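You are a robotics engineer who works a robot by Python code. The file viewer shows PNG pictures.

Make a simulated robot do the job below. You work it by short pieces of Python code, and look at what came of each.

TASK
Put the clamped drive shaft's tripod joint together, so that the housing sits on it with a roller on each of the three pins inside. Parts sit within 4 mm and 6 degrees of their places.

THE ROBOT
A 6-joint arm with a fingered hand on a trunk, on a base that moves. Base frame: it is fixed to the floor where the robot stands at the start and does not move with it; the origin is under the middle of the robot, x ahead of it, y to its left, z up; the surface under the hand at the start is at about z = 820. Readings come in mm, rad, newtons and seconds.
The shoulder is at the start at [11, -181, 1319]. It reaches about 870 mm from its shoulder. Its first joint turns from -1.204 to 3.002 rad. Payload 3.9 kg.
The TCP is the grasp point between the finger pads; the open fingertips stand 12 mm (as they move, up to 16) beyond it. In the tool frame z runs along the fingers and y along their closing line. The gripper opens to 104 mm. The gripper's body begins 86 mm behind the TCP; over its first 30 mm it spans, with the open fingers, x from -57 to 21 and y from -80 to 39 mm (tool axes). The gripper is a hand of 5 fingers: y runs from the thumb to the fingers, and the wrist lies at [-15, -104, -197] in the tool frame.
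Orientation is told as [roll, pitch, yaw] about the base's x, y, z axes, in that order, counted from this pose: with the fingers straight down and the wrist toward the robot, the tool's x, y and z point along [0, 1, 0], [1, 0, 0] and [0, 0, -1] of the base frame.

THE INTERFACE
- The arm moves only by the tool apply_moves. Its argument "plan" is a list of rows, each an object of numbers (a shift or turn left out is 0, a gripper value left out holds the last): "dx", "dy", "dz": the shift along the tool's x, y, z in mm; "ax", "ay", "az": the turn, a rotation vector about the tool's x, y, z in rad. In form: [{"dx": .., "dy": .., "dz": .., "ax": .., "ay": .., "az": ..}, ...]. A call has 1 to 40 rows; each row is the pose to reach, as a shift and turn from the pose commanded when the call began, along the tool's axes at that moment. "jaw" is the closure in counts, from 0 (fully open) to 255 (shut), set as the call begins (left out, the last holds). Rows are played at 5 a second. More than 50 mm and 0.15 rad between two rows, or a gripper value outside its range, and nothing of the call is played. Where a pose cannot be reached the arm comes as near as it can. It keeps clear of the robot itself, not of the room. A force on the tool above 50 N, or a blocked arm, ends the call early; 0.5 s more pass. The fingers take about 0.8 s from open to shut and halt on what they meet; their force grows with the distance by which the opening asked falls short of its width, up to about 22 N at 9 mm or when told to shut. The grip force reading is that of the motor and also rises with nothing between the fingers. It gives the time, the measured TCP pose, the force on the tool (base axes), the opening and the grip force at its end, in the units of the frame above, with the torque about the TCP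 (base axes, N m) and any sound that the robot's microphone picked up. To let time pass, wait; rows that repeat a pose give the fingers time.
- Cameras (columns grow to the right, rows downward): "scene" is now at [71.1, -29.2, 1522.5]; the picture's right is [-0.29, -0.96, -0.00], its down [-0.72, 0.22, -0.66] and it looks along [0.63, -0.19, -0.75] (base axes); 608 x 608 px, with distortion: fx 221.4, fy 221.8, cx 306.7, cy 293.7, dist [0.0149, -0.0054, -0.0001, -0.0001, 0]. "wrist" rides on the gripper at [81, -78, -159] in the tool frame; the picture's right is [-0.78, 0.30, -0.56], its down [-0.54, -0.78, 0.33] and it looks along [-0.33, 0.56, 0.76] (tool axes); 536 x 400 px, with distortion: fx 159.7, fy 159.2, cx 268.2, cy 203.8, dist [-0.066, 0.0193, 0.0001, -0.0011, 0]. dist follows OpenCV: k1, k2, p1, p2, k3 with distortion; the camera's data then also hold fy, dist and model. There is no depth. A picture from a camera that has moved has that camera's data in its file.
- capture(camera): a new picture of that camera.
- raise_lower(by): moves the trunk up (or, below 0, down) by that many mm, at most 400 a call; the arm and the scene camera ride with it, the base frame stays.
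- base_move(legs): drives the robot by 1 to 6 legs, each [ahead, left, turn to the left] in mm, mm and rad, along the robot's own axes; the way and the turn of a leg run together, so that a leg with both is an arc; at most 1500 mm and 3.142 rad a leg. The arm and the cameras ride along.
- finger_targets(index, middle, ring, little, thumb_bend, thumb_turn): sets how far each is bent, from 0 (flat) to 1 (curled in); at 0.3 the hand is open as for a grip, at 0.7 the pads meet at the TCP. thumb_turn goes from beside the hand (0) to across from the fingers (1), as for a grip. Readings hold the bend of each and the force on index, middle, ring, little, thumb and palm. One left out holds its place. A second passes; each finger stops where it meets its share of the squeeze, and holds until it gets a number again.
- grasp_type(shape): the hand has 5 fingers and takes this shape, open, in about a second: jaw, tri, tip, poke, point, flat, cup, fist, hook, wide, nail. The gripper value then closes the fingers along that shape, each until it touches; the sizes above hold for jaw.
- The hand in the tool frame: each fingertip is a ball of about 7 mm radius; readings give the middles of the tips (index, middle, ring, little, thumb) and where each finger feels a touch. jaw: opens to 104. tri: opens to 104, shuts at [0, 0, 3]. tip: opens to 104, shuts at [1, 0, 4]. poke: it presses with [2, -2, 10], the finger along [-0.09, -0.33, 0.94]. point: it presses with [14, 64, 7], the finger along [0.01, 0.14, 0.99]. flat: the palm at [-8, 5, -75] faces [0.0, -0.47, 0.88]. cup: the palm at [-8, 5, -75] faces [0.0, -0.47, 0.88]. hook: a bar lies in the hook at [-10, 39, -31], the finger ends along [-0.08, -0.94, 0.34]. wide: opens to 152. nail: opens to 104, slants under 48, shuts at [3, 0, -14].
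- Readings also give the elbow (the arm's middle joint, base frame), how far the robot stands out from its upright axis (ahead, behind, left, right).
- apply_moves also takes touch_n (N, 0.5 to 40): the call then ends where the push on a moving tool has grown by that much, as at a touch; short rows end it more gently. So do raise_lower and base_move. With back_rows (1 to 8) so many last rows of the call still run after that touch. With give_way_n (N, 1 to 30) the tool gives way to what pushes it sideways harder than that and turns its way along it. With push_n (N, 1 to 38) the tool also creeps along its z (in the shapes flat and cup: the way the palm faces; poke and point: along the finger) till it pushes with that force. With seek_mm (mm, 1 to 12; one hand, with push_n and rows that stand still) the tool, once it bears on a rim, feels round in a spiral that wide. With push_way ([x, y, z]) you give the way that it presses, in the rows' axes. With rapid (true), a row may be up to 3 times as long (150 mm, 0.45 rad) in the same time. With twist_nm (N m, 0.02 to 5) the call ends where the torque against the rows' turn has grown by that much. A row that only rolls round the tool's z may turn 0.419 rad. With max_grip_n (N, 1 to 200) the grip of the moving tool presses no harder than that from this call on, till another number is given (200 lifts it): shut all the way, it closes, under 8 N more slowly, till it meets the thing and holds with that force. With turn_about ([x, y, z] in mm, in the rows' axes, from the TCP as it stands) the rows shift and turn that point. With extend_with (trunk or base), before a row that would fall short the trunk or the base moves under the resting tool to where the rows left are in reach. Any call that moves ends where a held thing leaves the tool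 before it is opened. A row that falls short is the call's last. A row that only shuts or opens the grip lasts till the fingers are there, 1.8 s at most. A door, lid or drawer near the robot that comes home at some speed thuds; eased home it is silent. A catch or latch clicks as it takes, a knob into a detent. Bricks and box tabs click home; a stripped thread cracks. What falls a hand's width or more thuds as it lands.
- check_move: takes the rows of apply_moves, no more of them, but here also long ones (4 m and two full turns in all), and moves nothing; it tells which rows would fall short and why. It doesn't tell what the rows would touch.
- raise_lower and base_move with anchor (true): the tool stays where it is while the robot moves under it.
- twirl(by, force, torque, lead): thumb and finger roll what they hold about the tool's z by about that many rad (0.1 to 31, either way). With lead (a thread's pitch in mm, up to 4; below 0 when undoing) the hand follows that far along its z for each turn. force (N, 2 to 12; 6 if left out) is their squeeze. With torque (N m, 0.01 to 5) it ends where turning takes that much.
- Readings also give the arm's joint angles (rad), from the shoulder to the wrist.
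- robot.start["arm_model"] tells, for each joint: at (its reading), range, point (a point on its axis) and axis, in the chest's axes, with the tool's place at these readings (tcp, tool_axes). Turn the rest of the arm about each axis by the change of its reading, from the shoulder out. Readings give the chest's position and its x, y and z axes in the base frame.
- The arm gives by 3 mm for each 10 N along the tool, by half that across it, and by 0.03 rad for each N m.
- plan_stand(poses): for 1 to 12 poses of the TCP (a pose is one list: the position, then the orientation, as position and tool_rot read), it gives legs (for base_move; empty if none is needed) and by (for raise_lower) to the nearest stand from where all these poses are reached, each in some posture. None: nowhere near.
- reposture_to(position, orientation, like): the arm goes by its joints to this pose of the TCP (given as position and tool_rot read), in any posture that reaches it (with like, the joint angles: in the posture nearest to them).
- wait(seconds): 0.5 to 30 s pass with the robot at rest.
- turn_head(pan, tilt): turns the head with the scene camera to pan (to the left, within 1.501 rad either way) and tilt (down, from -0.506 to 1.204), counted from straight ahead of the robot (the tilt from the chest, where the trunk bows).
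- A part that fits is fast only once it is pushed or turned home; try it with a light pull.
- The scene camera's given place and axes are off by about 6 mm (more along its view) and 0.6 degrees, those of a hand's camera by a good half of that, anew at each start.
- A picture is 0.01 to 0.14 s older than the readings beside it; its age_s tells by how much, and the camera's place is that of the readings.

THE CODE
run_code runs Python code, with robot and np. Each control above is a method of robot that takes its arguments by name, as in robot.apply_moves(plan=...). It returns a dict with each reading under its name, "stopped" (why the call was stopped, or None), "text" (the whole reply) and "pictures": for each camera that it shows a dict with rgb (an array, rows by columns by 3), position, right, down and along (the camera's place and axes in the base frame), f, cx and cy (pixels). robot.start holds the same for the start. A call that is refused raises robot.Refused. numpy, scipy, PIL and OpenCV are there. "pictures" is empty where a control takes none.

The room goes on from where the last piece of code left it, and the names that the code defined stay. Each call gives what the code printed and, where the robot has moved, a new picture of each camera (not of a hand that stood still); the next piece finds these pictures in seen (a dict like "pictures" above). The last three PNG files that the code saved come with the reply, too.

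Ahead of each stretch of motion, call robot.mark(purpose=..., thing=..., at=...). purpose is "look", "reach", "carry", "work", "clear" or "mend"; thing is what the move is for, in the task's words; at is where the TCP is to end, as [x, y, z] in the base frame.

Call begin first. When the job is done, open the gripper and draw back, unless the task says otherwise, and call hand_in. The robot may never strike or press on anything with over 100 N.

Request:
begin()

```text
The code runs in /workdir/runs/start0.
clock: 0.0
position: [384.7, -237.7, 1065.3]
tool_rot: [0.001, 0.0, 0.0]
contact_force: [0.2, 0.1, -0.3]
wrist_torque: [0.03, -0.02, 0.0]
gripper_width: 103.6
finger_force: 0.0
shape: jaw
bend: [0.3, 0.3, 0.3, 0.3, 0.3, 0.97]
finger forces: [0.0, 0.0, 0.1, 0.1, 0.0, 0.0]
fingertips: [[5.9, 57.7, 2.2], [-11.2, 59.3, 3.1], [-27.8, 59.0, 0.1], [-42.9, 56.3, -18.2], [0.2, -59.1, 1.5]]
joint angles: [-0.614, 2.133, 0.0, 2.513, 0.363, -0.81, 1.897]
elbow: [138.3, -461.4, 1448.2]
trunk travel left (down, up): [-421.0, 36.0]
robot x, y, heading: [-0.6, 3.1, 0.002]
stands out: [460.0, 284.0, 284.0, 546.0]
chest position: [-28.7, -3.6, 1318.0]
chest axes: [[1.0, 0.0, -0.0045], [0.0, 1.0, 0.0033], [0.0045, -0.0033, 1.0]]
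head pan, tilt: [-0.298, 0.845]
at 0 s; pictures: scene, wrist
```

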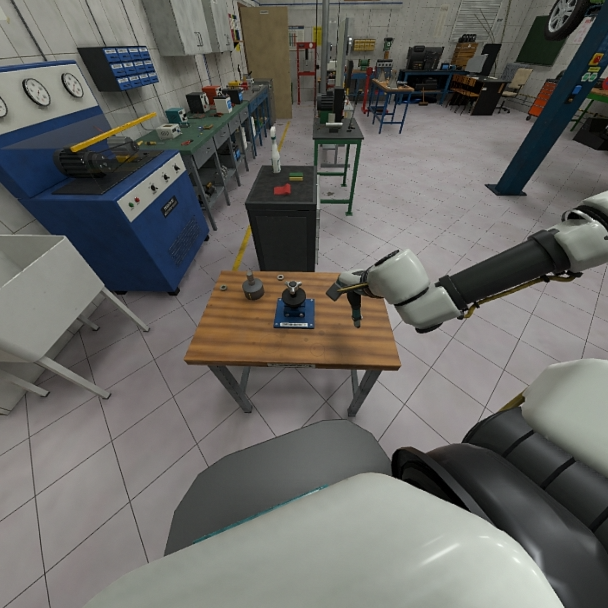

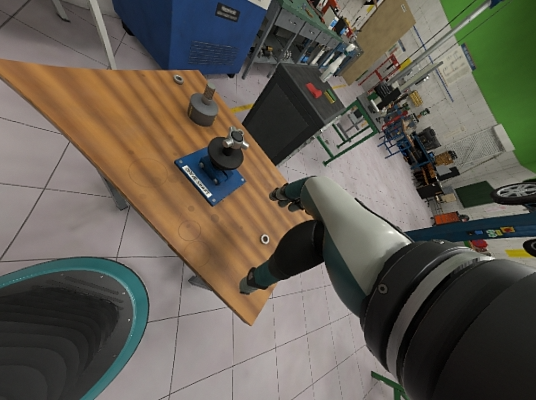

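```python
from PIL import Image
import cv2, json
st=robot.start
print({k:(v if k!='pictures' else None) for k,v in st.items()})
for c,p in st['pictures'].items():
    print(c,{k:(v if k!='rgb' else v.shape) for k,v in p.items()})
def crop(img,box,s,name):
    im=Image.fromarray(img).crop(box); im=im.resize((im.width*s,im.height*s),Image.BICUBIC); im.save(name)
crop(st['pictures']['scene']['rgb'],(200,245,400,365),6,'a.png')
crop(st['pictures']['wrist']['rgb'],(150,60,310,260),5,'b.png')
```

```text
{'stopped': None, 'text': 'clock: 0.0\nposition: [384.7, -237.7, 1065.3]\ntool_rot: [0.001, 0.0, 0.0]\ncontact_force: [0.2, 0.1, -0.3]\nwrist_torque: [0.03, -0.02, 0.0]\ngripper_width: 103.6\nfinger_force: 0.0\nshape: jaw\nbend: [0.3, 0.3, 0.3, 0.3, 0.3, 0.97]\nfinger forces: [0.0, 0.0, 0.1, 0.1, 0.0, 0.0]\nfingertips: [[5.9, 57.7, 2.2], [-11.2, 59.3, 3.1], [-27.8, 59.0, 0.1], [-42.9, 56.3, -18.2], [0.2, -59.1, 1.5]]\njoint angles: [-0.614, 2.133, 0.0, 2.513, 0.363, -0.81, 1.897]\nelbow: [138.3, -461.4, 1448.2]\ntrunk travel left (down, up): [-421.0, 36.0]\nrobot x, y, heading: [-0.6, 3.1, 0.002]\nstands out: [460.0, 284.0, 284.0, 546.0]\nchest position: [-28.7, -3.6, 1318.0]\nchest axes: [[1.0, 0.0, -0.0045], [0.0, 1.0, 0.0033], [0.0045, -0.0033, 1.0]]\nhead pan, tilt: [-0.298, 0.845]', 'clock': 0.0, 'position': [384.7, -237.7, 1065.3], 'tool_rot': [0.001, 0.0, 0.0], 'contact_force': [0.2, 0.1, -0.3], 'wrist_torque': [0.03, -0.02, 0.0], 'gripper_width': 103.6, 'finger_force': 0.0, 'shape': 'jaw', 'bend': [0.3, 0.3, 0.3, 0.3, 0.3, 0.97], 'finger forces': [0.0, 0.0, 0.1, 0.1, 0.0, 0.0], 'fingertips': [[5.9, 57.7, 2.2], [-11.2, 59.3, 3.1], [-27.8, 59.0, 0.1], [-42.9, 56.3, -18.2], [0.2, -59.1, 1.5]], 'joint angles': [-0.614, 2.133, 0.0, 2.513, 0.363, -0.81, 1.897], 'elbow': [138.3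, -461.4, 1448.2], 'trunk travel left (down, up)': [-421.0, 36.0], 'robot x, y, heading': [-0.6, 3.1, 0.002], 'stands out': [460.0, 284.0, 284.0, 546.0], 'chest position': [-28.7, -3.6, 1318.0], 'chest axes': [[1.0, 0.0, -0.0045], [0.0, 1.0, 0.0033], [0.0045, -0.0033, 1.0]], 'head pan, tilt': [-0.298, 0.845], 'pictures': None, 'arm_model': {'at': [-0.61348, 2.13262, 0.0, 2.5131, 0.36268, -0.80983, 1.89682], 'range': [[-1.15192, 2.96706], [-0.40143, 2.56563], [0.0, 0.0], [0.03491, 2.51327], [-2.86234, 2.86234], [-2.00713, 2.00713], [-3.00197, 3.00197]], 'point': [[39.5, -107.3, 1.4], [39.5, -177.0, 1.7], [70.0, -260.9, 45.2], [165.4, -456.6, 129.6], [213.1, -405.3, 56.1], [307.7, -244.8, -51.4], [341.0, -245.0, -95.1]], 'axis': [[0.0, -1.0, 0.0033], [-0.8178, 0.0019, 0.5754], [0.0, 0.0, 0.0], [0.487, 0.535, 0.6904], [0.2329, 0.6823, -0.693], [0.754, 0.3234, 0.5718], [0.6054, -0.0042, -0.7959]], 'slides': [False, False, False, False, False, False, False], 'tcp': [413.0, -230.8, -248.2], 'tool_axes': [[-0.0001, 1.0, -0.0054], [1.0, 0.0001, 0.0045], [0.0045, -0.0054, -1.0]]}}
scene {'position': array([  71.1,  -29.2, 1522.5]), 'right': array([-0.2944, -0.9557, -0.0018]), 'down': array([-0.7182,  0.2225, -0.6593]), 'along': array([ 0.6305, -0.1928, -0.7518]), 'f': 221.4, 'cx': 306.7, 'cy': 293.7, 'fy': 221.8, 'dist': array([ 0.0149, -0.0054, -0.0001, -0.0001,  0.    ]), 'model': 'radial', 'age_s': 0.03, 'rgb': (608, 608, 3)}
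wrist {'position': array([ 305.2, -157.8, 1223.8]), 'right': array([ 0.2957, -0.7769,  0.5559]), 'down': array([-0.7769, -0.5342, -0.3334]), 'along': array([ 0.5559, -0.3333, -0.7615]), 'f': 159.7, 'cx': 268.2, 'cy': 203.8, 'fy': 159.2, 'dist': array([-0.066 ,  0.0193,  0.0001, -0.0011,  0.    ]), 'model': 'radial', 'age_s': 0.025, 'rgb': (400, 536, 3)}
at 0 s; pictures: a.png, b.png
```

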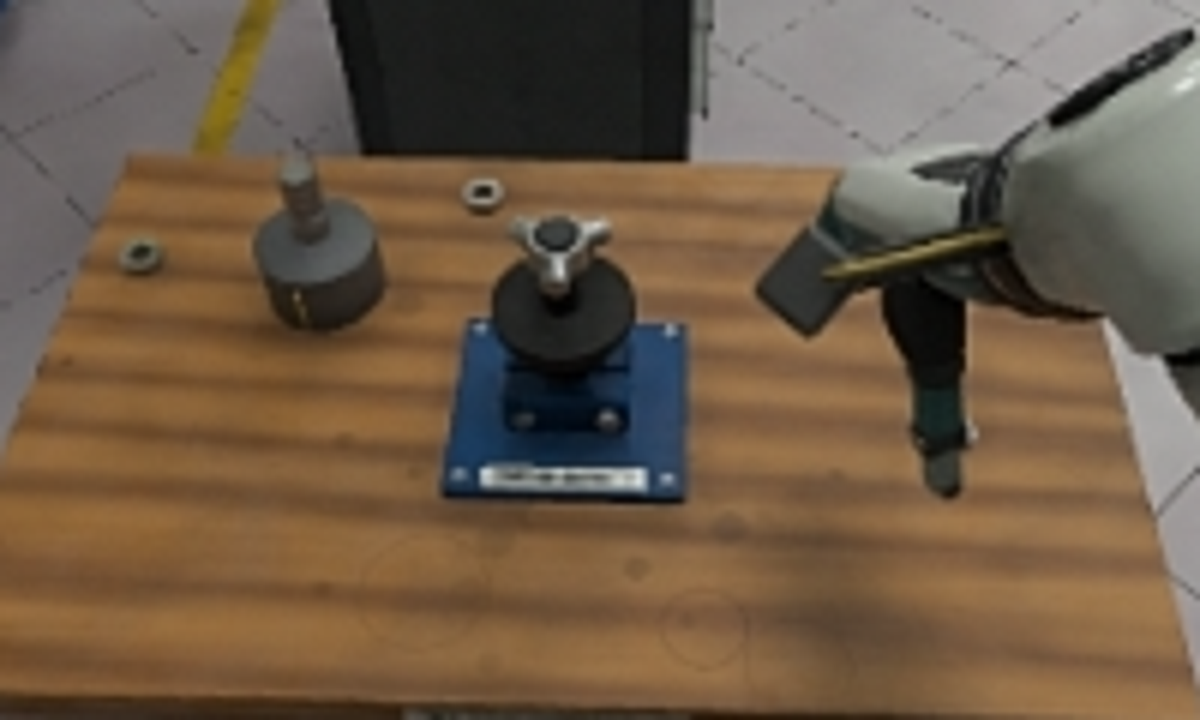

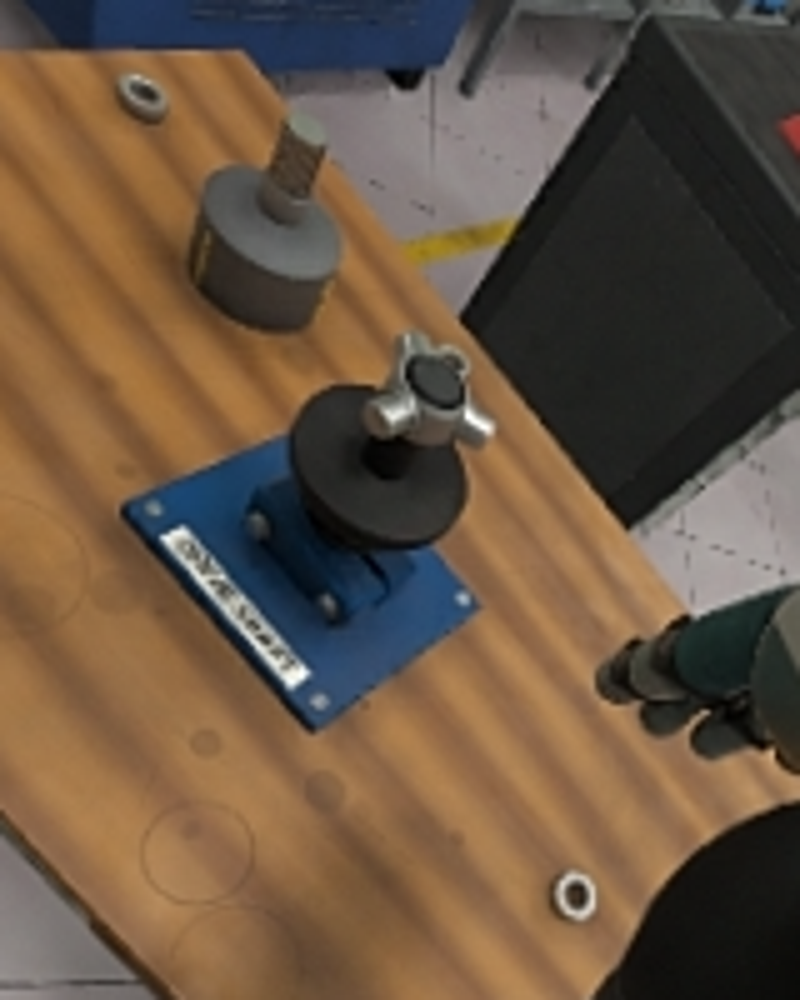

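```python
from scipy.spatial.transform import Rotation as Rot
from scipy.optimize import least_squares
np.set_printoptions(precision=3,suppress=True,linewidth=160)
def Kof(p): return np.array([[p['f'],0,p['cx']],[0,p['fy'],p['cy']],[0,0,1.]])
def Rc(p): 
    M=np.array([p['right'],p['down'],p['along']],float)
    u,s,vt=np.linalg.svd(M); return u@vt
def ray(p,u,v):
    n=cv2.undistortPointsIter(np.array([[[u,v]]],float),Kof(p),np.array(p['dist'],float),None,None,(3,100,1e-9))[0,0]
    d=Rc(p).T@np.array([n[0],n[1],1.]); return d/np.linalg.norm(d)
def proj(p,X):
    X=np.atleast_2d(np.array(X,float)); c=(X-p['position'])@Rc(p).T
    x=c[:,0]/c[:,2];y=c[:,1]/c[:,2];r2=x*x+y*y;k1,k2,p1,p2,k3=p['dist']
    k=1+k1*r2+k2*r2*r2+k3*r2**3
    xd=x*k+2*p1*x*y+p2*(r2+2*x*x); yd=y*k+p1*(r2+2*y*y)+2*p2*x*y
    return np.c_[p['f']*xd+p['cx'],p['fy']*yd+p['cy']]
def onz(p,u,v,z):
    d=ray(p,u,v); return p['position']+d*(z-p['position'][2])/d[2]
def tri(obs):
    A=np.zeros((3,3));b=np.zeros(3)
    for p,u,v in obs:
        d=ray(p,u,v);M=np.eye(3)-np.outer(d,d);A+=M;b+=M@p['position']
    X=np.linalg.solve(A,b)
    return X,[ (proj(p,X)[0]-[u,v]).round(1) for p,u,v in obs]
S0=st['pictures']['scene'];W0=st['pictures']['wrist']
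def s(u,v): return (S0,200+u/6-.5,245+v/6-.5)
def w(u,v): return (W0,150+u/5-.5,60+v/5-.5)
for n,a,b in [('rollerL',(141,255),(143,95)),('stem top',(297,170),(308,130)),('shaft top',(556,234),(436,380)),('pin near',(556,285),(380,418)),('pin right',(608,229),(490,432)),('pin left',(514,228),(408,338)),('bolt nl',(458,473),(153,509)),('bolt nr',(668,479),(319,701)),('bolt fr',(670,330),(462,598)),('corner fl',(128,155),(243,50))]:
    print(n,*tri([s(*a),w(*b)]))
for z in (820,830):
    print(onz(*s(483,192),z),onz(*w(575,895),z),onz(*s(141,255),z),onz(*w(143,95),z))
for u,v in [(222,271),(185,361),(400,367),(380,273)]: print(onz(S0,u,v,820))
```

```text
rollerL [813.907 126.093 814.841] [array([ 0.1, -0.7]), array([-0.8,  0.6])]
stem top [753.51    0.759 917.421] [array([ 0.1, -0.5]), array([-0.6,  0.3])]
shaft top [ 599.136 -138.095  966.212] [array([ 0.1, -0.3]), array([-0.5,  0.2])]
pin near [ 568.079 -129.25   957.418] [array([ 0. , -0.2]), array([-0.3,  0.2])]
pin right [ 600.272 -170.036  960.143] [array([ 0.2, -0.5]), array([-0.7,  0.3])]
pin left [ 617.069 -116.851  960.052] [array([ 0.1, -0.3]), array([-0.5,  0.2])]
bolt nl [553.787 -54.391 817.805] [array([0. , 0.1]), array([ 0. , -0.1])]
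bolt nr [ 506.708 -178.848  823.105] [array([0.1, 0.1]), array([-0. , -0.3])]
bolt fr [ 635.425 -221.681  804.203] [array([0.1, 0.3]), array([ 0.2, -0.3])]
corner fl [944.011 131.577 802.173] [array([ 0.2, -1. ]), array([-1.1,  0.6])]
[ 794.802 -124.31   820.   ] [ 485.935 -363.717  820.   ] [804.24 125.47 820.  ] [812.145 122.962 820.   ]
[ 784.5   -122.956  830.   ] [ 481.459 -358.617  830.   ] [793.804 123.268 830.   ] [799.59  116.009 830.   ]
[909.552 124.109 820.   ]
[496.069 264.405 820.   ]
[ 266.976 -406.506  820.   ]
[ 681.165 -567.419  820.   ]
at 0 s; pictures: none, as the robot has not moved
```

```python
am=st['arm_model']
q0=np.array(am['at']);rng=np.array(am['range']);PT=np.array(am['point']);AX=np.array(am['axis'])
R00=np.array([[0,1,0],[1,0,0],[0,0,-1.]]).T
Rt0=np.array(am['tool_axes']).T; u_,s_,v_=np.linalg.svd(Rt0);Rt0=u_@v_
JI=[0,1,3,4,5,6]
def rv(v): return cv2.Rodrigues(np.array(v,float))[0]
def fk(q,all=False):
    R=np.eye(3);t=np.zeros(3);pts=[];axs=[]
    for i in JI:
        a=AX[i]/np.linalg.norm(AX[i])
        pts.append(R@PT[i]+t);axs.append(R@a)
        Ri=rv(a*(q[i]-q0[i]));t=t+R@(PT[i]-Ri@PT[i]);R=R@Ri
    if all: return R@np.array(am['tcp'])+t,R@Rt0,np.array(pts),np.array(axs)
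    return R@np.array(am['tcp'])+t,R@Rt0
def ik(p,R,q,it=60):
    q=np.array(q,float)
    for k in range(it):
        pp,RR,pts,axs=fk(q,True)
        e=np.r_[(p-pp)/300,cv2.Rodrigues(R@RR.T)[0].ravel()]
        if np.linalg.norm(e)<1e-4: return q,True
        J=np.r_[np.cross(axs,pp-pts).T/300,axs.T]
        d=J.T@np.linalg.solve(J@J.T+1e-3*np.eye(6),e)
        m=np.abs(d).max()
        if m>0.5:d*=0.5/m
        q[JI]+=d;q=np.clip(q,rng[:,0],rng[:,1])
    return q,np.linalg.norm(e)<2e-3
def R_of(rpy): return Rot.from_euler('xyz',rpy).as_matrix()@R00
def rpy_of(R): return Rot.from_matrix(R@R00.T).as_euler('xyz')
def Rz(a): return rv([0,0,a])
def chest_at(x,y,h,dz=0): return np.array([x,y,0])+Rz(h)@np.array([-28.1,-6.7,1318+dz]),Rz(h)
rs=np.random.RandomState(0)
seeds=[q0]+[rng[:,0]+rs.rand(7)*(rng[:,1]-rng[:,0]) for _ in range(14)]
def allik(p,R,ch):
    c,Rch=ch;out=[]
    for sd in seeds:
        q,ok=ik(Rch.T@(np.array(p)-c),Rch.T@R,sd,40)
        if ok and not any(np.abs(q-o).max()<0.05 for o in out): out.append(q)
    return out
def dirv(a): a=np.radians(a);return np.array([np.cos(a),np.sin(a),0])
DN=np.array([0,0,-1.])
def Rplace(az_in,th,roll=0):
    # d = roller's former down side -> along az_in
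    th=np.radians(th);d=dirv(az_in);z=d*np.cos(th)+DN*np.sin(th);x=d*np.sin(th)-DN*np.cos(th)
    return rv(d*np.radians(roll))@np.c_[x,np.cross(z,x),z]
def Rpick(az,th):
    # fingers lean toward azimuth az, tool x side is low
    th=np.radians(th);h=dirv(az);z=DN*np.cos(th)+h*np.sin(th);x=DN*np.sin(th)-h*np.cos(th)
    return np.c_[x,np.cross(z,x),z]
C=np.array([599,-138,958.])
for pose in [([484,-361,825],rpy_of(R00)),([808,124,825],rpy_of(R00)),([790,-124,825],rpy_of(R00))]:
    print(robot.plan_stand(poses=[list(pose[0])+list(pose[1])]))
for az in (163,-77,43):
  for th in (0,40):
    P=C+28*dirv(az);R=Rplace(az+180,th)
    print(az,th,robot.plan_stand(poses=[list(P)+list(rpy_of(R))]), [q.round(2) for q in allik(P,R,chest_at(0,0,0))])
```

```text
{'stopped': None, 'text': 'legs: []\nby: 0.0', 'legs': [], 'by': 0.0, 'pictures': {}}
{'stopped': None, 'text': 'legs: [[150.0, 225.0, 0.0]]\nby: -200.0', 'legs': [[150.0, 225.0, 0.0]], 'by': -200.0, 'pictures': {}}
{'stopped': None, 'text': 'legs: [[150.0, 0.0, 0.0]]\nby: -200.0', 'legs': [[150.0, 0.0, 0.0]], 'by': -200.0, 'pictures': {}}
163 0 {'stopped': None, 'text': 'legs: [[0.0, 0.0, 0.524]]\nby: 0.0', 'legs': [[0.0, 0.0, 0.524]], 'by': 0.0, 'pictures': {}} [array([ 0.33, -0.36,  0.  ,  0.78, -2.09, -1.25, -2.7 ])]
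163 40 {'stopped': None, 'text': 'legs: [[0.0, 0.0, 0.262]]\nby: 0.0', 'legs': [[0.0, 0.0, 0.262]], 'by': 0.0, 'pictures': {}} []
-77 0 {'stopped': None, 'text': 'legs: []\nby: -300.0', 'legs': [], 'by': -300.0, 'pictures': {}} []
-77 40 {'stopped': None, 'text': 'legs: []\nby: -200.0', 'legs': [], 'by': -200.0, 'pictures': {}} [array([ 0.72,  0.32,  0.  ,  0.63, -1.83,  1.23,  2.66]), array([ 0.67,  0.25,  0.  ,  1.1 ,  1.14, -1.32, -0.05])]
43 0 {'stopped': None, 'text': 'legs: [[825.0, 450.0, 0.0]]\nby: 0.0', 'legs': [[825.0, 450.0, 0.0]], 'by': 0.0, 'pictures': {}} []
43 40 {'stopped': None, 'text': 'legs: [[225.0, 150.0, 0.0], [0.0, 0.0, 0.262]]\nby: -200.0', 'legs': [[225.0, 150.0, 0.0], [0.0, 0.0, 0.262]], 'by': -200.0, 'pictures': {}} []
at 0 s; pictures: scene, wrist
```

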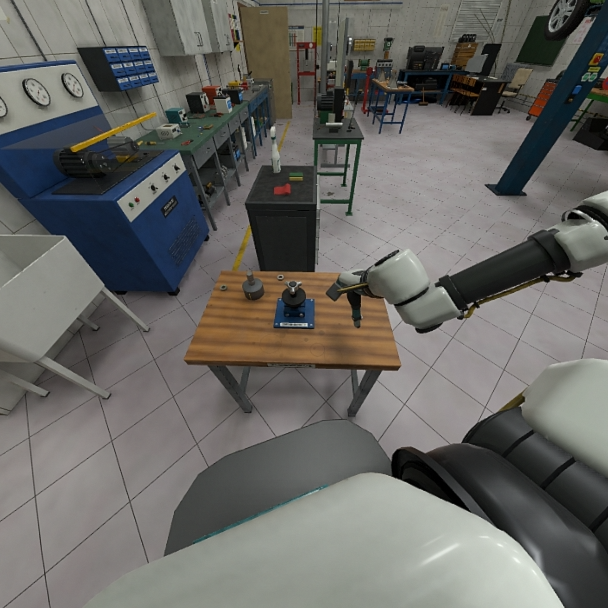

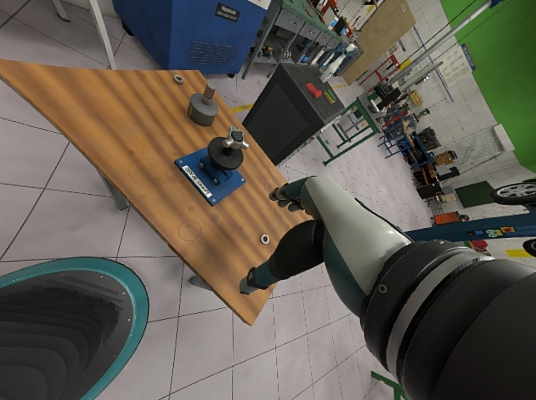

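```python
crop(st['pictures']['scene']['rgb'],(140,330,440,570),4,'a.png')
crop(st['pictures']['wrist']['rgb'],(0,0,400,400),3,'b.png')
for u,v in [(248,412),(351,416),(178,292),(148,331),(108,398),(45,395),(260,272),(316,272),(207,240)]: print((u,v),onz(S0,u,v,0))
for z in (200,300,400,500,600,700):
    print(z,[onz(S0,u,v,z)[:2].round() for u,v in [(330,420),(350,421),(375,437),(230,455),(185,495),(166,550)]])
    print('   ',[onz(W0,u,v,z)[:2].round() for u,v in [(80,257),(140,280),(148,320),(120,370),(85,398),(0,275)]])
```

```text
(248, 412) [522.873 216.204   0.   ]
(351, 416) [ 313.653 -385.945    0.   ]
(178, 292) [1717.147  702.695    0.   ]
(148, 331) [1344.829  899.259    0.   ]
(108, 398) [ 873.955 1065.481    0.   ]
(45, 395) [1015.651 1461.269    0.   ]
(260, 272) [1761.409  -58.335    0.   ]
(316, 272) [1595.715 -593.309    0.   ]
(207, 240) [2477.791  439.634    0.   ]
200 [array([ 297., -225.]), array([ 262., -324.]), array([ 160., -415.]), array([301., 290.]), array([214., 490.]), array([ 66., 553.])]
    [array([249., 132.]), array([ 246., -121.]), array([ 112., -249.]), array([ -54., -258.]), array([-121., -208.]), array([140., 253.])]
300 [array([ 280., -210.]), array([ 247., -302.]), array([ 153., -386.]), array([283., 266.]), array([203., 451.]), array([ 66., 509.])]
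    [array([255., 103.]), array([ 252., -124.]), array([ 131., -240.]), array([ -19., -248.]), array([ -79., -203.]), array([156., 213.])]
400 [array([ 263., -196.]), array([ 233., -280.]), array([ 146., -357.]), array([266., 242.]), array([192., 411.]), array([ 66., 465.])]
    [array([260.,  75.]), array([ 258., -128.]), array([ 150., -231.]), array([  16., -238.]), array([ -38., -198.]), array([172., 173.])]
500 [array([ 246., -181.]), array([ 219., -257.]), array([ 140., -327.]), array([249., 218.]), array([182., 372.]), array([ 67., 421.])]
    [array([266.,  47.]), array([ 263., -132.]), array([ 169., -222.]), array([  51., -229.]), array([   4., -193.]), array([188., 133.])]
600 [array([ 229., -166.]), array([ 204., -235.]), array([ 133., -298.]), array([231., 194.]), array([171., 333.]), array([ 67., 377.])]
    [array([271.,  19.]), array([ 269., -135.]), array([ 188., -213.]), array([  86., -219.]), array([  45., -189.]), array([205.,  93.])]
700 [array([ 212., -151.]), array([ 190., -213.]), array([ 126., -269.]), array([214., 169.]), array([160., 294.]), array([ 68., 333.])]
    [array([277., -10.]), array([ 275., -139.]), array([ 207., -204.]), array([ 121., -209.]), array([  87., -184.]), array([221.,  53.])]
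at 0 s; pictures: a.png, b.png
```

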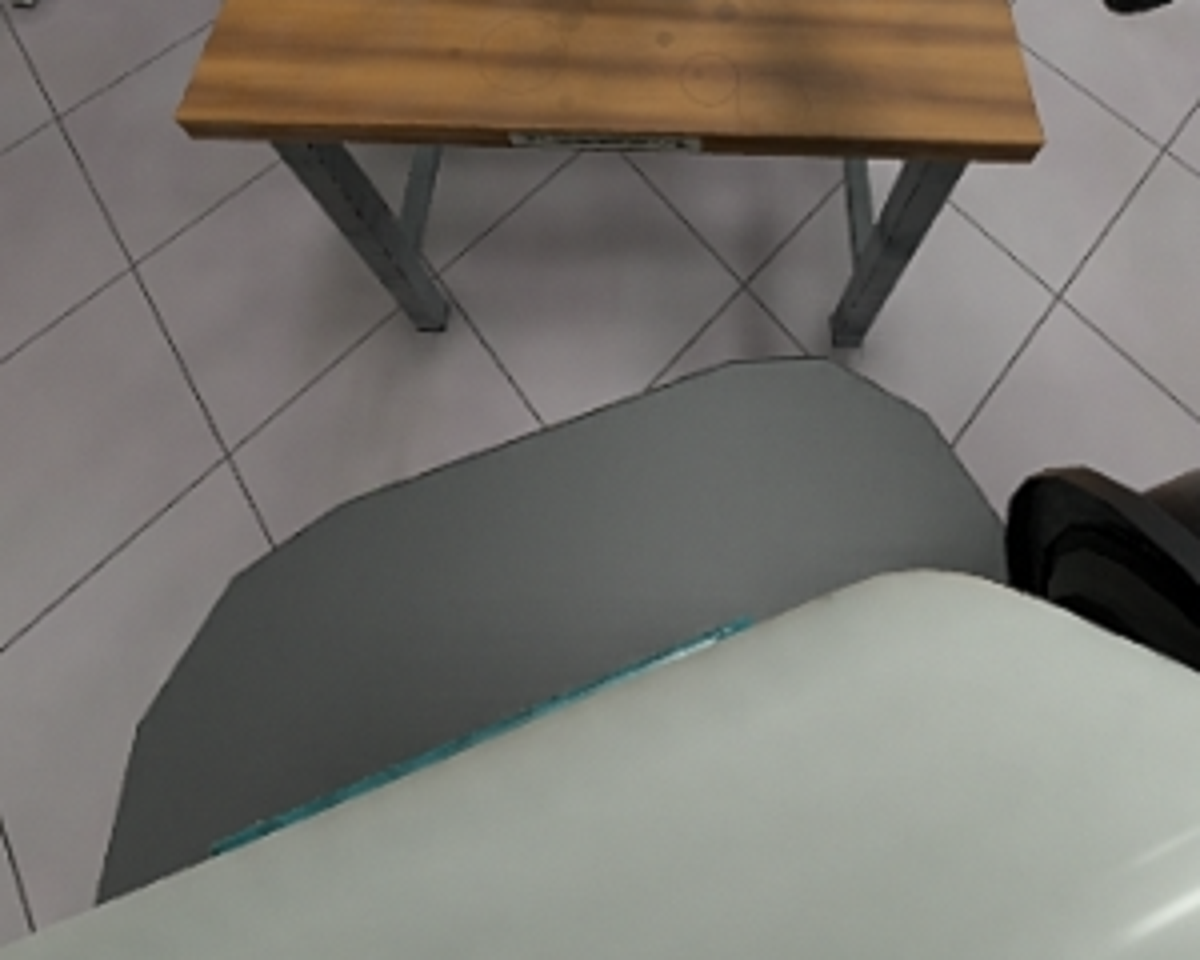

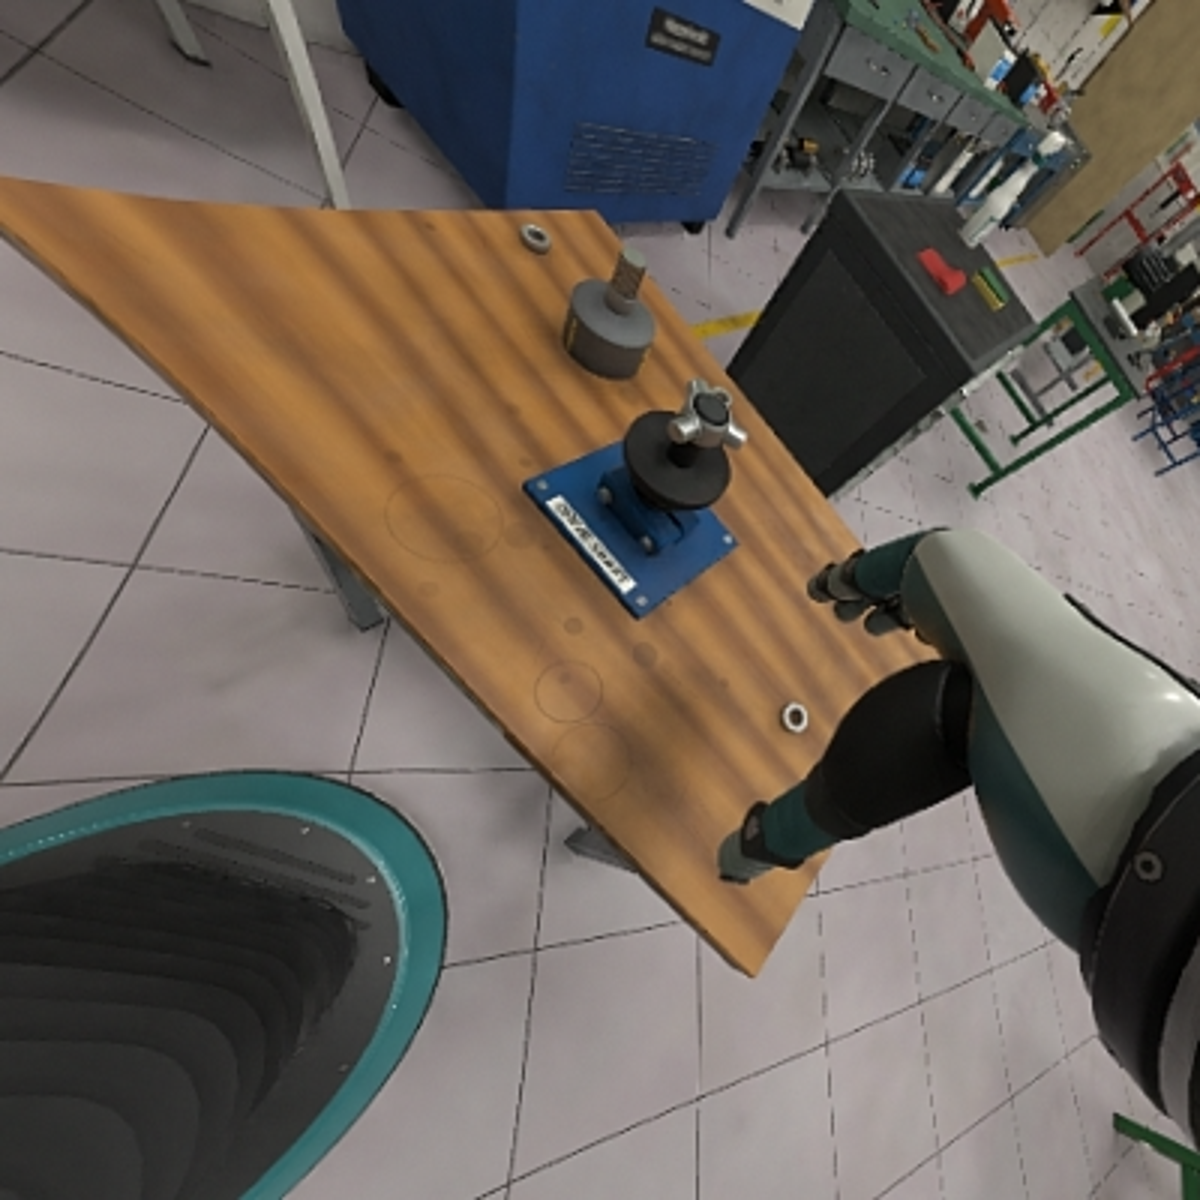

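```python
import time
# vectorised IK
def rodv(a,ang):
    K=np.array([[0,-a[2],a[1]],[a[2],0,-a[0]],[-a[1],a[0],0]])
    return np.eye(3)+np.sin(ang)[:,None,None]*K+(1-np.cos(ang))[:,None,None]*(K@K)
AXn=AX/np.maximum(np.linalg.norm(AX,axis=1,keepdims=True),1e-9)
def fkv(q):
    n=len(q);R=np.tile(np.eye(3),(n,1,1));t=np.zeros((n,3));pts=[];axs=[]
    for i in JI:
        pts.append(R@PT[i]+t);axs.append(R@AXn[i])
        Ri=rodv(AXn[i],q[:,i]-q0[i]);t=t+np.einsum('nij,nj->ni',R,PT[i]-Ri@PT[i]);R=R@Ri
    return R@np.array(am['tcp'])+t,R@Rt0,np.stack(pts,1),np.stack(axs,1)
def ikv(p,R,q,it=40):
    q=q.copy()
    for k in range(it):
        pp,RR,pts,axs=fkv(q)
        e=np.c_[(p-pp)/300,Rot.from_matrix(R@RR.transpose(0,2,1)).as_rotvec()]
        J=np.concatenate([np.cross(axs,pp[:,None]-pts)/300,axs],2).transpose(0,2,1)
        d=np.einsum('nji,nj->ni',J,np.linalg.solve(J@J.transpose(0,2,1)+1e-3*np.eye(6),e[...,None])[...,0])
        m=np.abs(d).max(1,keepdims=True);d*=np.minimum(1,0.5/np.maximum(m,1e-9))
        q[:,JI]+=d;q=np.clip(q,rng[:,0],rng[:,1])
    return q,np.linalg.norm(e,axis=1)<3e-3
TO=np.array([381,-71,0.]);TU=dirv(-18.8);TV=dirv(71.2)
def stand(u,v,hdeg,dz): 
    p=TO+u*TU+v*TV;return chest_at(p[0],p[1],np.radians(hdeg),dz)
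sds=np.array([q0,[0.5,1.2,0,1.2,0.3,-0.8,1.9],[0.5,1.2,0,1.2,-1.5,-1,0],[0.5,1.2,0,1.2,1.5,-1,0],[0.5,1.2,0,1.2,-1.5,1,0],[0.5,1.2,0,1.2,1.5,1,-2],[0.5,1.2,0,1.2,-1.5,1,2],[0.5,1.2,0,1.2,0,-1,-2]])
def solve(poses,ch):
    c,Rch=ch
    p=np.array([Rch.T@(np.array(a)-c) for a,b in poses]);R=np.array([Rch.T@b for a,b in poses])
    n=len(poses);k=len(sds)
    q,ok=ikv(np.repeat(p,k,0),np.repeat(R,k,0),np.tile(sds,(n,1)))
    mg=np.minimum(q-rng[:,0],rng[:,1]-q); mg[:,3]-=0.3
    mg=np.where(ok,mg[:,JI].min(1),-1).reshape(n,k)
    return q.reshape(n,k,7),mg
t=time.time()
rolls=[-60,-30,0,30,60]
for stn in [(-260,0,0,-100),(-260,0,30,-100),(-260,0,60,-100),(-260,100,0,-100),(-260,100,30,-100),(-260,100,60,-100),(-260,100,30,0),(-260,100,60,0)]:
    ch=stand(*stn);print('stand',stn)
    for az in (163,-77,43):
        out=[]
        for th in (0,20,40):
            q,mg=solve([(C+35*dirv(az),Rplace(az+180,th,r)) for r in rolls],ch)
            out.append(mg.max(1).round(1))
        print('  ',az,*out)
print(time.time()-t)
print(Rplace(0,0,30))
```

```text
stand (-260, 0, 0, -100)
   163 [ 0. -1. -1. -1. -1.] [-1. -1. -1. -1. -1.] [-1. -1. -1. -1. -1.]
   -77 [0.2 0.5 0.7 0.5 0.3] [0.5 0.6 0.4 0.4 0. ] [ 0.8  0.5  0.3  0.2 -1. ]
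   43 [-1. -1. -1. -1. -1.] [-1. -1. -1. -1. -1.] [-1. -1. -1. -1. -1.]
stand (-260, 0, 30, -100)
   163 [ 0.4  0.1 -1.   0.  -1. ] [ 0.3  0.2 -0.3 -1.  -0.3] [ 0.2  0.1  0.1 -1.  -1. ]
   -77 [ 0.4  0.5 -1.  -1.  -1. ] [ 0.4 -1.  -1.  -1.  -1. ] [-1. -1. -1. -1. -1.]
   43 [-1. -1. -1. -1. -1.] [-1. -1. -1. -1. -1.] [-1. -1. -1. -1. -1.]
stand (-260, 0, 60, -100)
   163 [-0.1 -1.  -1.  -1.  -0.3] [-1. -1. -1. -1. -1.] [-1.  -1.  -0.2 -1.  -1. ]
   -77 [-1. -1. -1. -1. -1.] [-1. -1. -1. -1. -1.] [-1. -1. -1. -1. -1.]
   43 [-1.  -1.  -1.  -1.   0.2] [-1.  -1.  -1.   0.2  0.2] [-1. -1. -1. -1. -1.]
stand (-260, 100, 0, -100)
   163 [ 0.1 -1.  -1.  -1.  -1. ] [ 0.2 -1.  -1.  -1.  -1. ] [ 0. -1. -1. -1. -1.]
   -77 [0.  0.3 0.5 0.7 0.4] [ 0.4  0.7  0.6  0.5 -1. ] [ 0.9  0.7  0.4  0.2 -1. ]
   43 [-1. -1. -1. -1. -1.] [-1. -1. -1. -1. -1.] [-1. -1. -1. -1. -1.]
stand (-260, 100, 30, -100)
   163 [ 0.3  0.  -0.3 -1.  -1. ] [ 0.3  0.1 -0.1 -0.3 -1. ] [ 0.3  0.1 -0.2 -1.  -1. ]
   -77 [ 0.1  0.3 -1.  -1.  -1. ] [ 0.2 -1.  -1.  -1.  -1. ] [-1. -1. -1. -1. -1.]
   43 [-1. -1. -1. -1. -1.] [-1. -1. -1. -1. -1.] [-1. -1. -1. -1. -1.]
stand (-260, 100, 60, -100)
   163 [-1. -1. -1. -1. -1.] [-1. -1. -1. -1. -1.] [-1. -1. -1. -1. -1.]
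   -77 [-1. -1. -1. -1. -1.] [-1. -1. -1. -1. -1.] [-1. -1. -1. -1. -1.]
   43 [-1. -1. -1. -1. -1.] [-1. -1. -1. -1. -1.] [-1. -1. -1. -1. -1.]
stand (-260, 100, 30, 0)
   163 [ 0.4  0.2  0.2 -0.1 -1. ] [ 0.4  0.2 -0.2 -0.3 -0.1] [ 0.2  0.3  0.1 -1.  -1. ]
   -77 [-1.   0.2  0.5  0.2 -1. ] [ 0.2  0.4 -1.  -1.  -1. ] [ 0.3 -1.  -1.  -1.   0. ]
   43 [-1. -1. -1. -1. -1.] [-1. -1. -1. -1. -1.] [-1. -1. -1. -1. -1.]
stand (-260, 100, 60, 0)
   163 [-1.  -1.  -1.   0.1 -0. ] [-1.  -1.   0.1 -1.  -1. ] [-1. -1. -1. -1. -1.]
   -77 [-1. -1.  0. -1. -1.] [-1. -1. -1. -1. -1.] [-1. -1. -1. -1. -1.]
   43 [-1.  -1.  -1.  -1.   0.1] [-1.  -1.  -1.   0.3 -1. ] [-1. -1. -1. -1. -1.]
1.4749083518981934
[[ 0.     0.     1.   ]
 [-0.5   -0.866  0.   ]
 [ 0.866 -0.5    0.   ]]
at 0 s; pictures: none, as the robot has not moved
```

```python
def tuv(P): P=np.array(P,float);return np.stack([(P[...,:2]-TO[:2])@TU[:2],(P[...,:2]-TO[:2])@TV[:2]],-1)
def stand_ok(u,v):
    # table top u 0..440, v -355..355 ; legs near the corners, side rails
    du=max(0-u,u-440,0);dv=max(-355-v,v-355,0)
    if np.hypot(du,dv)<255: return False
    for vv in (318,-318):
        du=max(25-u,u-415,0);dv=max(abs(v-vv)-25,0)
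        if np.hypot(du,dv)<284+25: return False
    return True
cand=[(th,r) for th in (0,30) for r in (-30,0,30,60)]
stands=[]
for u,v in [(-260,-100),(-260,0),(-260,100),(-275,200),(-290,300),(-290,400),(-220,550),(-100,630),(0,655),(120,655),(240,655),(360,655),(0,-655),(240,-655),(400,-655)]:
    if not stand_ok(u,v): print('no',u,v)
    p=TO+u*TU+v*TV;b=np.degrees(np.arctan2(C[1]-p[1],C[0]-p[0]))
    for dh in (-20,0,20,40,60,80):
        for dz in (0,-120,-240):
            stands.append((u,v,round(b+dh),dz))
t=time.time();res={}
for stn in stands:
    ch=stand(*stn)
    poses=[(C+35*dirv(az),Rplace(az+180,th,r)) for az in (163,-77,43) for th,r in cand]
    q,mg=solve(poses,ch)
    res[stn]=(q,mg)
    m=mg.max(1).reshape(3,-1)
    if m.max()>0.35: print(stn,*[ (round(x.max(),2),cand[x.argmax()]) if x.max()>0.15 else '-' for x in m])
print(time.time()-t)
```

```text
(-260, -100, -6, 0) - (np.float64(0.55), (0, 0)) -
(-260, -100, -6, -120) - (np.float64(0.59), (0, -30)) -
(-260, -100, -6, -240) - (np.float64(0.58), (0, -30)) -
(-260, -100, 14, 0) - (np.float64(0.85), (30, -30)) -
(-260, -100, 14, -120) - (np.float64(0.6), (0, 60)) -
(-260, -100, 14, -240) - (np.float64(0.54), (0, 30)) -
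(-260, -100, 34, 0) - (np.float64(0.7), (0, -30)) -
(-260, -100, 34, -120) (np.float64(0.17), (0, -30)) (np.float64(0.59), (0, -30)) -
(-260, -100, 54, 0) (np.float64(0.25), (0, 60)) (np.float64(0.42), (0, -30)) -
(-260, 0, -18, 0) - (np.float64(0.54), (30, -30)) -
(-260, 0, -18, -120) - (np.float64(0.57), (30, -30)) -
(-260, 0, -18, -240) - (np.float64(0.58), (0, -30)) -
(-260, 0, 2, 0) - (np.float64(0.81), (30, -30)) -
(-260, 0, 2, -120) - (np.float64(0.59), (0, 0)) -
(-260, 0, 2, -240) - (np.float64(0.64), (0, 30)) -
(-260, 0, 22, 0) - (np.float64(0.69), (30, -30)) -
(-260, 0, 22, -120) - (np.float64(0.81), (0, -30)) -
(-260, 0, 22, -240) - (np.float64(0.44), (30, 60)) -
(-260, 0, 42, 0) (np.float64(0.3), (0, -30)) (np.float64(0.49), (0, -30)) -
(-260, 100, -30, 0) - (np.float64(0.42), (30, -30)) -
(-260, 100, -30, -120) - (np.float64(0.44), (30, -30)) -
(-260, 100, -30, -240) - (np.float64(0.45), (30, -30)) -
(-260, 100, -10, 0) (np.float64(0.19), (0, -30)) (np.float64(0.68), (30, -30)) -
(-260, 100, -10, -120) - (np.float64(0.6), (30, -30)) -
(-260, 100, -10, -240) - (np.float64(0.63), (0, 0)) -
(-260, 100, 10, 0) (np.float64(0.2), (0, 0)) (np.float64(0.82), (30, -30)) -
(-260, 100, 10, -120) - (np.float64(0.58), (0, 60)) -
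(-260, 100, 10, -240) - (np.float64(0.65), (0, -30)) -
(-260, 100, 30, 0) (np.float64(0.38), (30, -30)) (np.float64(0.53), (0, 0)) -
(-275, 200, -20, -120) - (np.float64(0.44), (30, -30)) -
(-275, 200, -20, -240) - (np.float64(0.5), (30, -30)) -
(-275, 200, 0, 0) (np.float64(0.35), (0, -30)) (np.float64(0.62), (30, 0)) -
(-275, 200, 0, -120) (np.float64(0.15), (30, -30)) (np.float64(0.63), (30, -30)) -
(-275, 200, 0, -240) - (np.float64(0.68), (30, -30)) -
(-275, 200, 20, 0) (np.float64(0.35), (30, -30)) (np.float64(0.6), (30, -30)) -
(-290, 300, -28, 0) (np.float64(0.37), (30, 60)) - -
(-290, 300, -8, 0) (np.float64(0.43), (30, -30)) - -
(-290, 300, -8, -240) - (np.float64(0.39), (30, -30)) -
(-290, 300, 12, 0) (np.float64(0.4), (0, 0)) (np.float64(0.26), (30, 0)) -
(-290, 300, 12, -120) - (np.float64(0.4), (30, 30)) -
(-290, 400, -36, 0) (np.float64(0.56), (30, 60)) - -
(-290, 400, -36, -120) (np.float64(0.55), (30, 60)) - -
(-290, 400, -36, -240) (np.float64(0.44), (0, -30)) - -
(-290, 400, -16, 0) (np.float64(0.55), (0, -30)) - (np.float64(0.16), (30, 60))
(-290, 400, 4, 0) (np.float64(0.51), (0, 0)) - -
(-220, 550, -69, 0) (np.float64(0.41), (0, 60)) - -
(-220, 550, -69, -120) (np.float64(0.43), (30, 60)) - -
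(-220, 550, -69, -240) (np.float64(0.41), (30, 60)) - -
(-220, 550, -49, 0) (np.float64(0.72), (30, 60)) - -
(-220, 550, -49, -120) (np.float64(0.66), (30, 60)) - -
(-220, 550, -49, -240) (np.float64(0.6), (0, -30)) - -
(-220, 550, -29, 0) (np.float64(0.92), (0, 0)) - (np.float64(0.21), (30, 60))
(-220, 550, -29, -120) (np.float64(0.78), (30, 60)) - -
(-220, 550, -9, 0) (np.float64(0.64), (0, -30)) - -
(-100, 630, -81, 0) (np.float64(0.38), (0, 0)) - -
(-100, 630, -81, -120) (np.float64(0.48), (0, 60)) - -
(-100, 630, -81, -240) (np.float64(0.48), (0, 60)) - -
(-100, 630, -61, 0) (np.float64(0.74), (0, 60)) - -
(-100, 630, -61, -120) (np.float64(0.8), (0, 60)) - -
(-100, 630, -61, -240) (np.float64(0.72), (0, 60)) - -
(-100, 630, -41, 0) (np.float64(0.91), (0, 60)) - (np.float64(0.41), (30, 60))
(-100, 630, -41, -120) (np.float64(0.89), (30, 60)) - (np.float64(0.18), (30, 60))
(-100, 630, -41, -240) (np.float64(0.78), (30, 60)) - -
(-100, 630, -21, 0) (np.float64(0.61), (0, -30)) - (np.float64(0.16), (30, 60))
(-100, 630, -1, 0) (np.float64(0.22), (0, -30)) - (np.float64(0.51), (30, 60))
(0, 655, -89, 0) (np.float64(0.43), (0, 0)) - -
(0, 655, -89, -120) (np.float64(0.52), (0, 60)) - -
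(0, 655, -89, -240) (np.float64(0.54), (0, 60)) - -
(0, 655, -69, 0) (np.float64(0.8), (0, 0)) - -
(0, 655, -69, -120) (np.float64(0.91), (0, 60)) - -
(0, 655, -69, -240) (np.float64(0.79), (0, 60)) - -
(0, 655, -49, 0) (np.float64(0.93), (0, 60)) - (np.float64(0.41), (30, 60))
(0, 655, -49, -120) (np.float64(0.82), (30, 60)) - (np.float64(0.18), (30, 60))
(0, 655, -49, -240) (np.float64(0.65), (30, 60)) - -
(0, 655, -29, 0) (np.float64(0.59), (0, -30)) - (np.float64(0.16), (30, 60))
(120, 655, -99, 0) (np.float64(0.46), (0, 0)) - -
(120, 655, -99, -120) (np.float64(0.54), (0, 60)) - -
(120, 655, -99, -240) (np.float64(0.56), (0, 30)) - -
(120, 655, -79, 0) (np.float64(0.81), (0, 60)) - (np.float64(0.15), (30, 30))
(120, 655, -79, -120) (np.float64(0.88), (0, 60)) - -
(120, 655, -79, -240) (np.float64(0.72), (0, 30)) - -
(120, 655, -59, 0) (np.float64(0.9), (0, 60)) - (np.float64(0.38), (30, 60))
(120, 655, -59, -120) (np.float64(0.69), (30, 60)) - (np.float64(0.17), (0, 60))
(120, 655, -59, -240) (np.float64(0.61), (30, 60)) - (np.float64(0.26), (0, -30))
(120, 655, -39, 0) (np.float64(0.59), (0, -30)) - (np.float64(0.19), (30, 60))
(240, 655, -110, 0) (np.float64(0.46), (30, -30)) - -
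(240, 655, -110, -120) (np.float64(0.49), (0, 0)) - -
(240, 655, -110, -240) (np.float64(0.55), (0, 30)) - -
(240, 655, -90, 0) (np.float64(0.86), (0, 30)) - -
(240, 655, -90, -120) (np.float64(0.72), (0, 0)) - -
(240, 655, -90, -240) (np.float64(0.89), (0, 30)) - -
(240, 655, -70, 0) (np.float64(0.82), (30, -30)) - (np.float64(0.32), (0, 60))
(240, 655, -70, -120) (np.float64(0.92), (0, -30)) - (np.float64(0.31), (0, -30))
(240, 655, -70, -240) (np.float64(0.6), (0, -30)) - (np.float64(0.34), (0, -30))
(240, 655, -50, 0) (np.float64(0.56), (0, -30)) - (np.float64(0.27), (30, 60))
(360, 655, -120, -120) (np.float64(0.49), (30, -30)) - -
(360, 655, -120, -240) (np.float64(0.52), (0, 0)) - -
(360, 655, -100, 0) (np.float64(0.78), (30, 0)) - (np.float64(0.2), (30, 30))
(360, 655, -100, -120) (np.float64(0.82), (0, 30)) - (np.float64(0.15), (30, 30))
(360, 655, -100, -240) (np.float64(0.79), (0, 0)) - -
(360, 655, -80, 0) (np.float64(0.88), (30, 30)) - (np.float64(0.37), (0, -30))
(360, 655, -80, -120) (np.float64(0.75), (30, 30)) - (np.float64(0.37), (0, 0))
(360, 655, -80, -240) (np.float64(0.78), (0, 60)) - (np.float64(0.46), (0, -30))
(360, 655, -60, 0) (np.float64(0.56), (0, 0)) - (np.float64(0.29), (0, 60))
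(360, 655, -60, -120) (np.float64(0.43), (0, -30)) - -
(0, -655, 52, 0) - (np.float64(0.4), (0, 60)) -
(0, -655, 52, -120) - (np.float64(0.41), (30, 60)) -
(0, -655, 52, -240) - (np.float64(0.4), (30, 60)) -
(0, -655, 72, 0) - (np.float64(0.71), (30, 60)) -
(0, -655, 72, -120) - (np.float64(0.67), (30, 60)) -
(0, -655, 72, -240) - (np.float64(0.45), (0, 60)) -
(0, -655, 92, 0) (np.float64(0.17), (30, 60)) (np.float64(0.93), (30, 60)) -
(0, -655, 92, -120) - (np.float64(0.74), (30, 60)) -
(0, -655, 112, 0) - (np.float64(0.65), (0, -30)) -
(240, -655, 92, 0) - (np.float64(0.49), (30, 60)) -
(240, -655, 92, -120) - (np.float64(0.42), (30, 60)) -
(240, -655, 92, -240) - (np.float64(0.4), (0, -30)) -
(240, -655, 112, 0) - (np.float64(0.58), (0, -30)) -
(240, -655, 112, -120) - (np.float64(0.36), (30, -30)) -
(240, -655, 132, 0) - (np.float64(0.44), (0, -30)) -
(400, -655, 106, 0) - (np.float64(0.4), (30, 60)) -
(400, -655, 106, -120) - (np.float64(0.36), (30, 60)) -
(400, -655, 126, 0) - (np.float64(0.58), (0, -30)) -
(400, -655, 126, -120) - (np.float64(0.53), (30, -30)) -
(400, -655, 126, -240) - (np.float64(0.4), (0, -30)) (np.float64(0.34), (30, -30))
(400, -655, 146, 0) - (np.float64(0.52), (0, -30)) -
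9.651952266693115
at 0 s; pictures: none, as the robot has not moved
```

```python
from scipy.spatial.transform import Slerp
def interp(poses,dmax=30,amax=0.12):
    out=[]
    for (p0,R0),(p1,R1) in zip(poses[:-1],poses[1:]):
        p0=np.array(p0,float);p1=np.array(p1,float);r=cv2.Rodrigues(R1@R0.T)[0].ravel()
        n=int(max(1,np.ceil(np.linalg.norm(p1-p0)/dmax),np.ceil(np.linalg.norm(r)/amax)))
        for k in range(1,n+1): out.append((p0+(p1-p0)*k/n,rv(r*k/n)@R0))
    return out
def track(path,ch,q):
    c,Rch=ch;Q=[]
    for p,R in path:
        q2,ok=ik(Rch.T@(p-c),Rch.T@R,q,30)
        if not ok or np.abs(q2-q).max()>0.9: return np.array(Q),False
        q=q2;Q.append(q)
    return np.array(Q),True
def margin(Q):
    mg=np.minimum(Q-rng[:,0],rng[:,1]-Q);mg[:,3]=Q[:,3]-0.3
    return mg[:,JI].min(0)
def Rdown(yaw): return Rz(np.radians(yaw))@R00
PR=np.array([484,-361,828.])
for stn in [(-384,-55,0,-200),(-300,-55,0,0),(-300,-55,0,-100),(-270,-55,0,0),(-270,-55,10,0),(-270,0,0,0),(-270,0,10,0),(-270,0,0,-100),(-270,-55,10,-100)]:
  ch=stand(*stn)
  for yaw in (13,50):
    ps=ch[0]+ch[1]@np.array(am['tcp']);Rs=ch[1]@Rt0
    Rp=Rplace(103,0,0)
    path=interp([(ps,Rs),(PR+[0,0,80],Rdown(yaw)),(PR,Rdown(yaw)),(PR+[0,0,60],Rdown(yaw)),(C+90*dirv(-77),Rp),(C+25*dirv(-77),Rp)])
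    Q,ok=track(path,ch,q0)
    print(stn,yaw,ok,len(Q),len(path),margin(Q).round(2),Q[-1].round(2),np.abs(Q[:,5]).min().round(2))
```

```text
(-384, -55, 0, -200) 13 False 12 28 [0.38 0.31 1.61 1.28 1.27 1.3 ] [-0.58  2.25  0.    1.98  1.58 -0.13  0.63] 0.13
(-384, -55, 0, -200) 50 False 5 30 [0.6  0.45 1.87 1.39 1.29 1.38] [-0.45  2.11  0.    2.17  1.47 -0.27  0.36] 0.27
(-300, -55, 0, 0) 13 False 7 29 [0.04 0.41 1.48 1.98 1.23 0.18] [-1.12  2.15  0.    1.78 -0.89 -0.29  2.82] 0.29
(-300, -55, 0, 0) 50 False 5 30 [0.27 0.55 1.72 2.54 1.28 1.29] [-0.88  1.95  0.    2.02 -0.16 -0.11  1.67] 0.11
(-300, -55, 0, -100) 13 False 11 26 [0.12 0.52 1.56 2.24 1.24 0.54] [-0.77  1.9   0.    2.06  0.51 -0.14  1.39] 0.14
(-300, -55, 0, -100) 50 False 7 30 [0.55 0.57 1.87 1.25 1.26 1.35] [-0.57  1.95  0.    2.17  1.61 -0.26 -0.12] 0.26
(-270, -55, 0, 0) 13 False 7 29 [0.05 0.52 1.62 2.23 1.22 0.59] [-1.1   2.01  0.    1.92 -0.63 -0.35  2.41] 0.35
(-270, -55, 0, 0) 50 False 5 30 [0.31 0.56 1.86 2.54 1.26 1.3 ] [-0.84  1.84  0.    2.16  0.23 -0.25  1.2 ] 0.25
(-270, -55, 10, 0) 13 False 4 30 [0.47 0.61 2.13 2.5  1.08 1.26] [-0.64  1.38  0.    2.43  0.36 -0.92  1.14] 0.85
(-270, -55, 10, 0) 50 False 2 30 [0.52 0.66 2.17 2.43 1.2  1.4 ] [-0.61  1.67  0.    2.47  0.43 -0.8   1.26] 0.8
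(-270, 0, 0, 0) 13 False 8 30 [0.19 0.58 1.65 2.53 1.2  1.25] [-0.96  1.66  0.    1.95 -0.15 -0.25  1.62] 0.25
(-270, 0, 0, 0) 50 False 4 30 [0.52 0.63 2.02 2.13 1.24 1.38] [-0.57  1.51  0.    2.32  0.73 -0.62  0.63] 0.62
(-270, 0, 10, 0) 13 False 3 32 [0.52 0.63 2.19 2.43 1.01 1.29] [-0.56  1.46  0.    2.49  0.43 -1.    1.2 ] 0.86
(-270, 0, 10, 0) 50 False 2 32 [0.54 0.67 2.19 2.38 1.13 1.41] [-0.56  1.62  0.    2.49  0.48 -0.87  1.22] 0.83
(-270, 0, 0, -100) 13 False 2 28 [0.56 0.65 2.18 2.35 1.12 1.38] [-0.52  1.67  0.    2.48  0.52 -0.89  1.29] 0.84
(-270, 0, 0, -100) 50 False 2 30 [0.57 0.65 2.17 2.27 1.21 1.45] [-0.5   1.7   0.    2.47  0.59 -0.8   1.15] 0.79
Traceback (most recent call last):
  File "code7", line 29, in <module>
    print(stn,yaw,ok,len(Q),len(path),margin(Q).round(2),Q[-1].round(2),np.abs(Q[:,5]).min().round(2))
                                      ~~~~~~^^^
  File "code7", line 18, in margin
    mg=np.minimum(Q-rng[:,0],rng[:,1]-Q);mg[:,3]=Q[:,3]-0.3
                  ~^~~~~~~~~
ValueError: operands could not be broadcast together with shapes (0,) (7,)
at 0 s; pictures: none, as the robot has not moved
```

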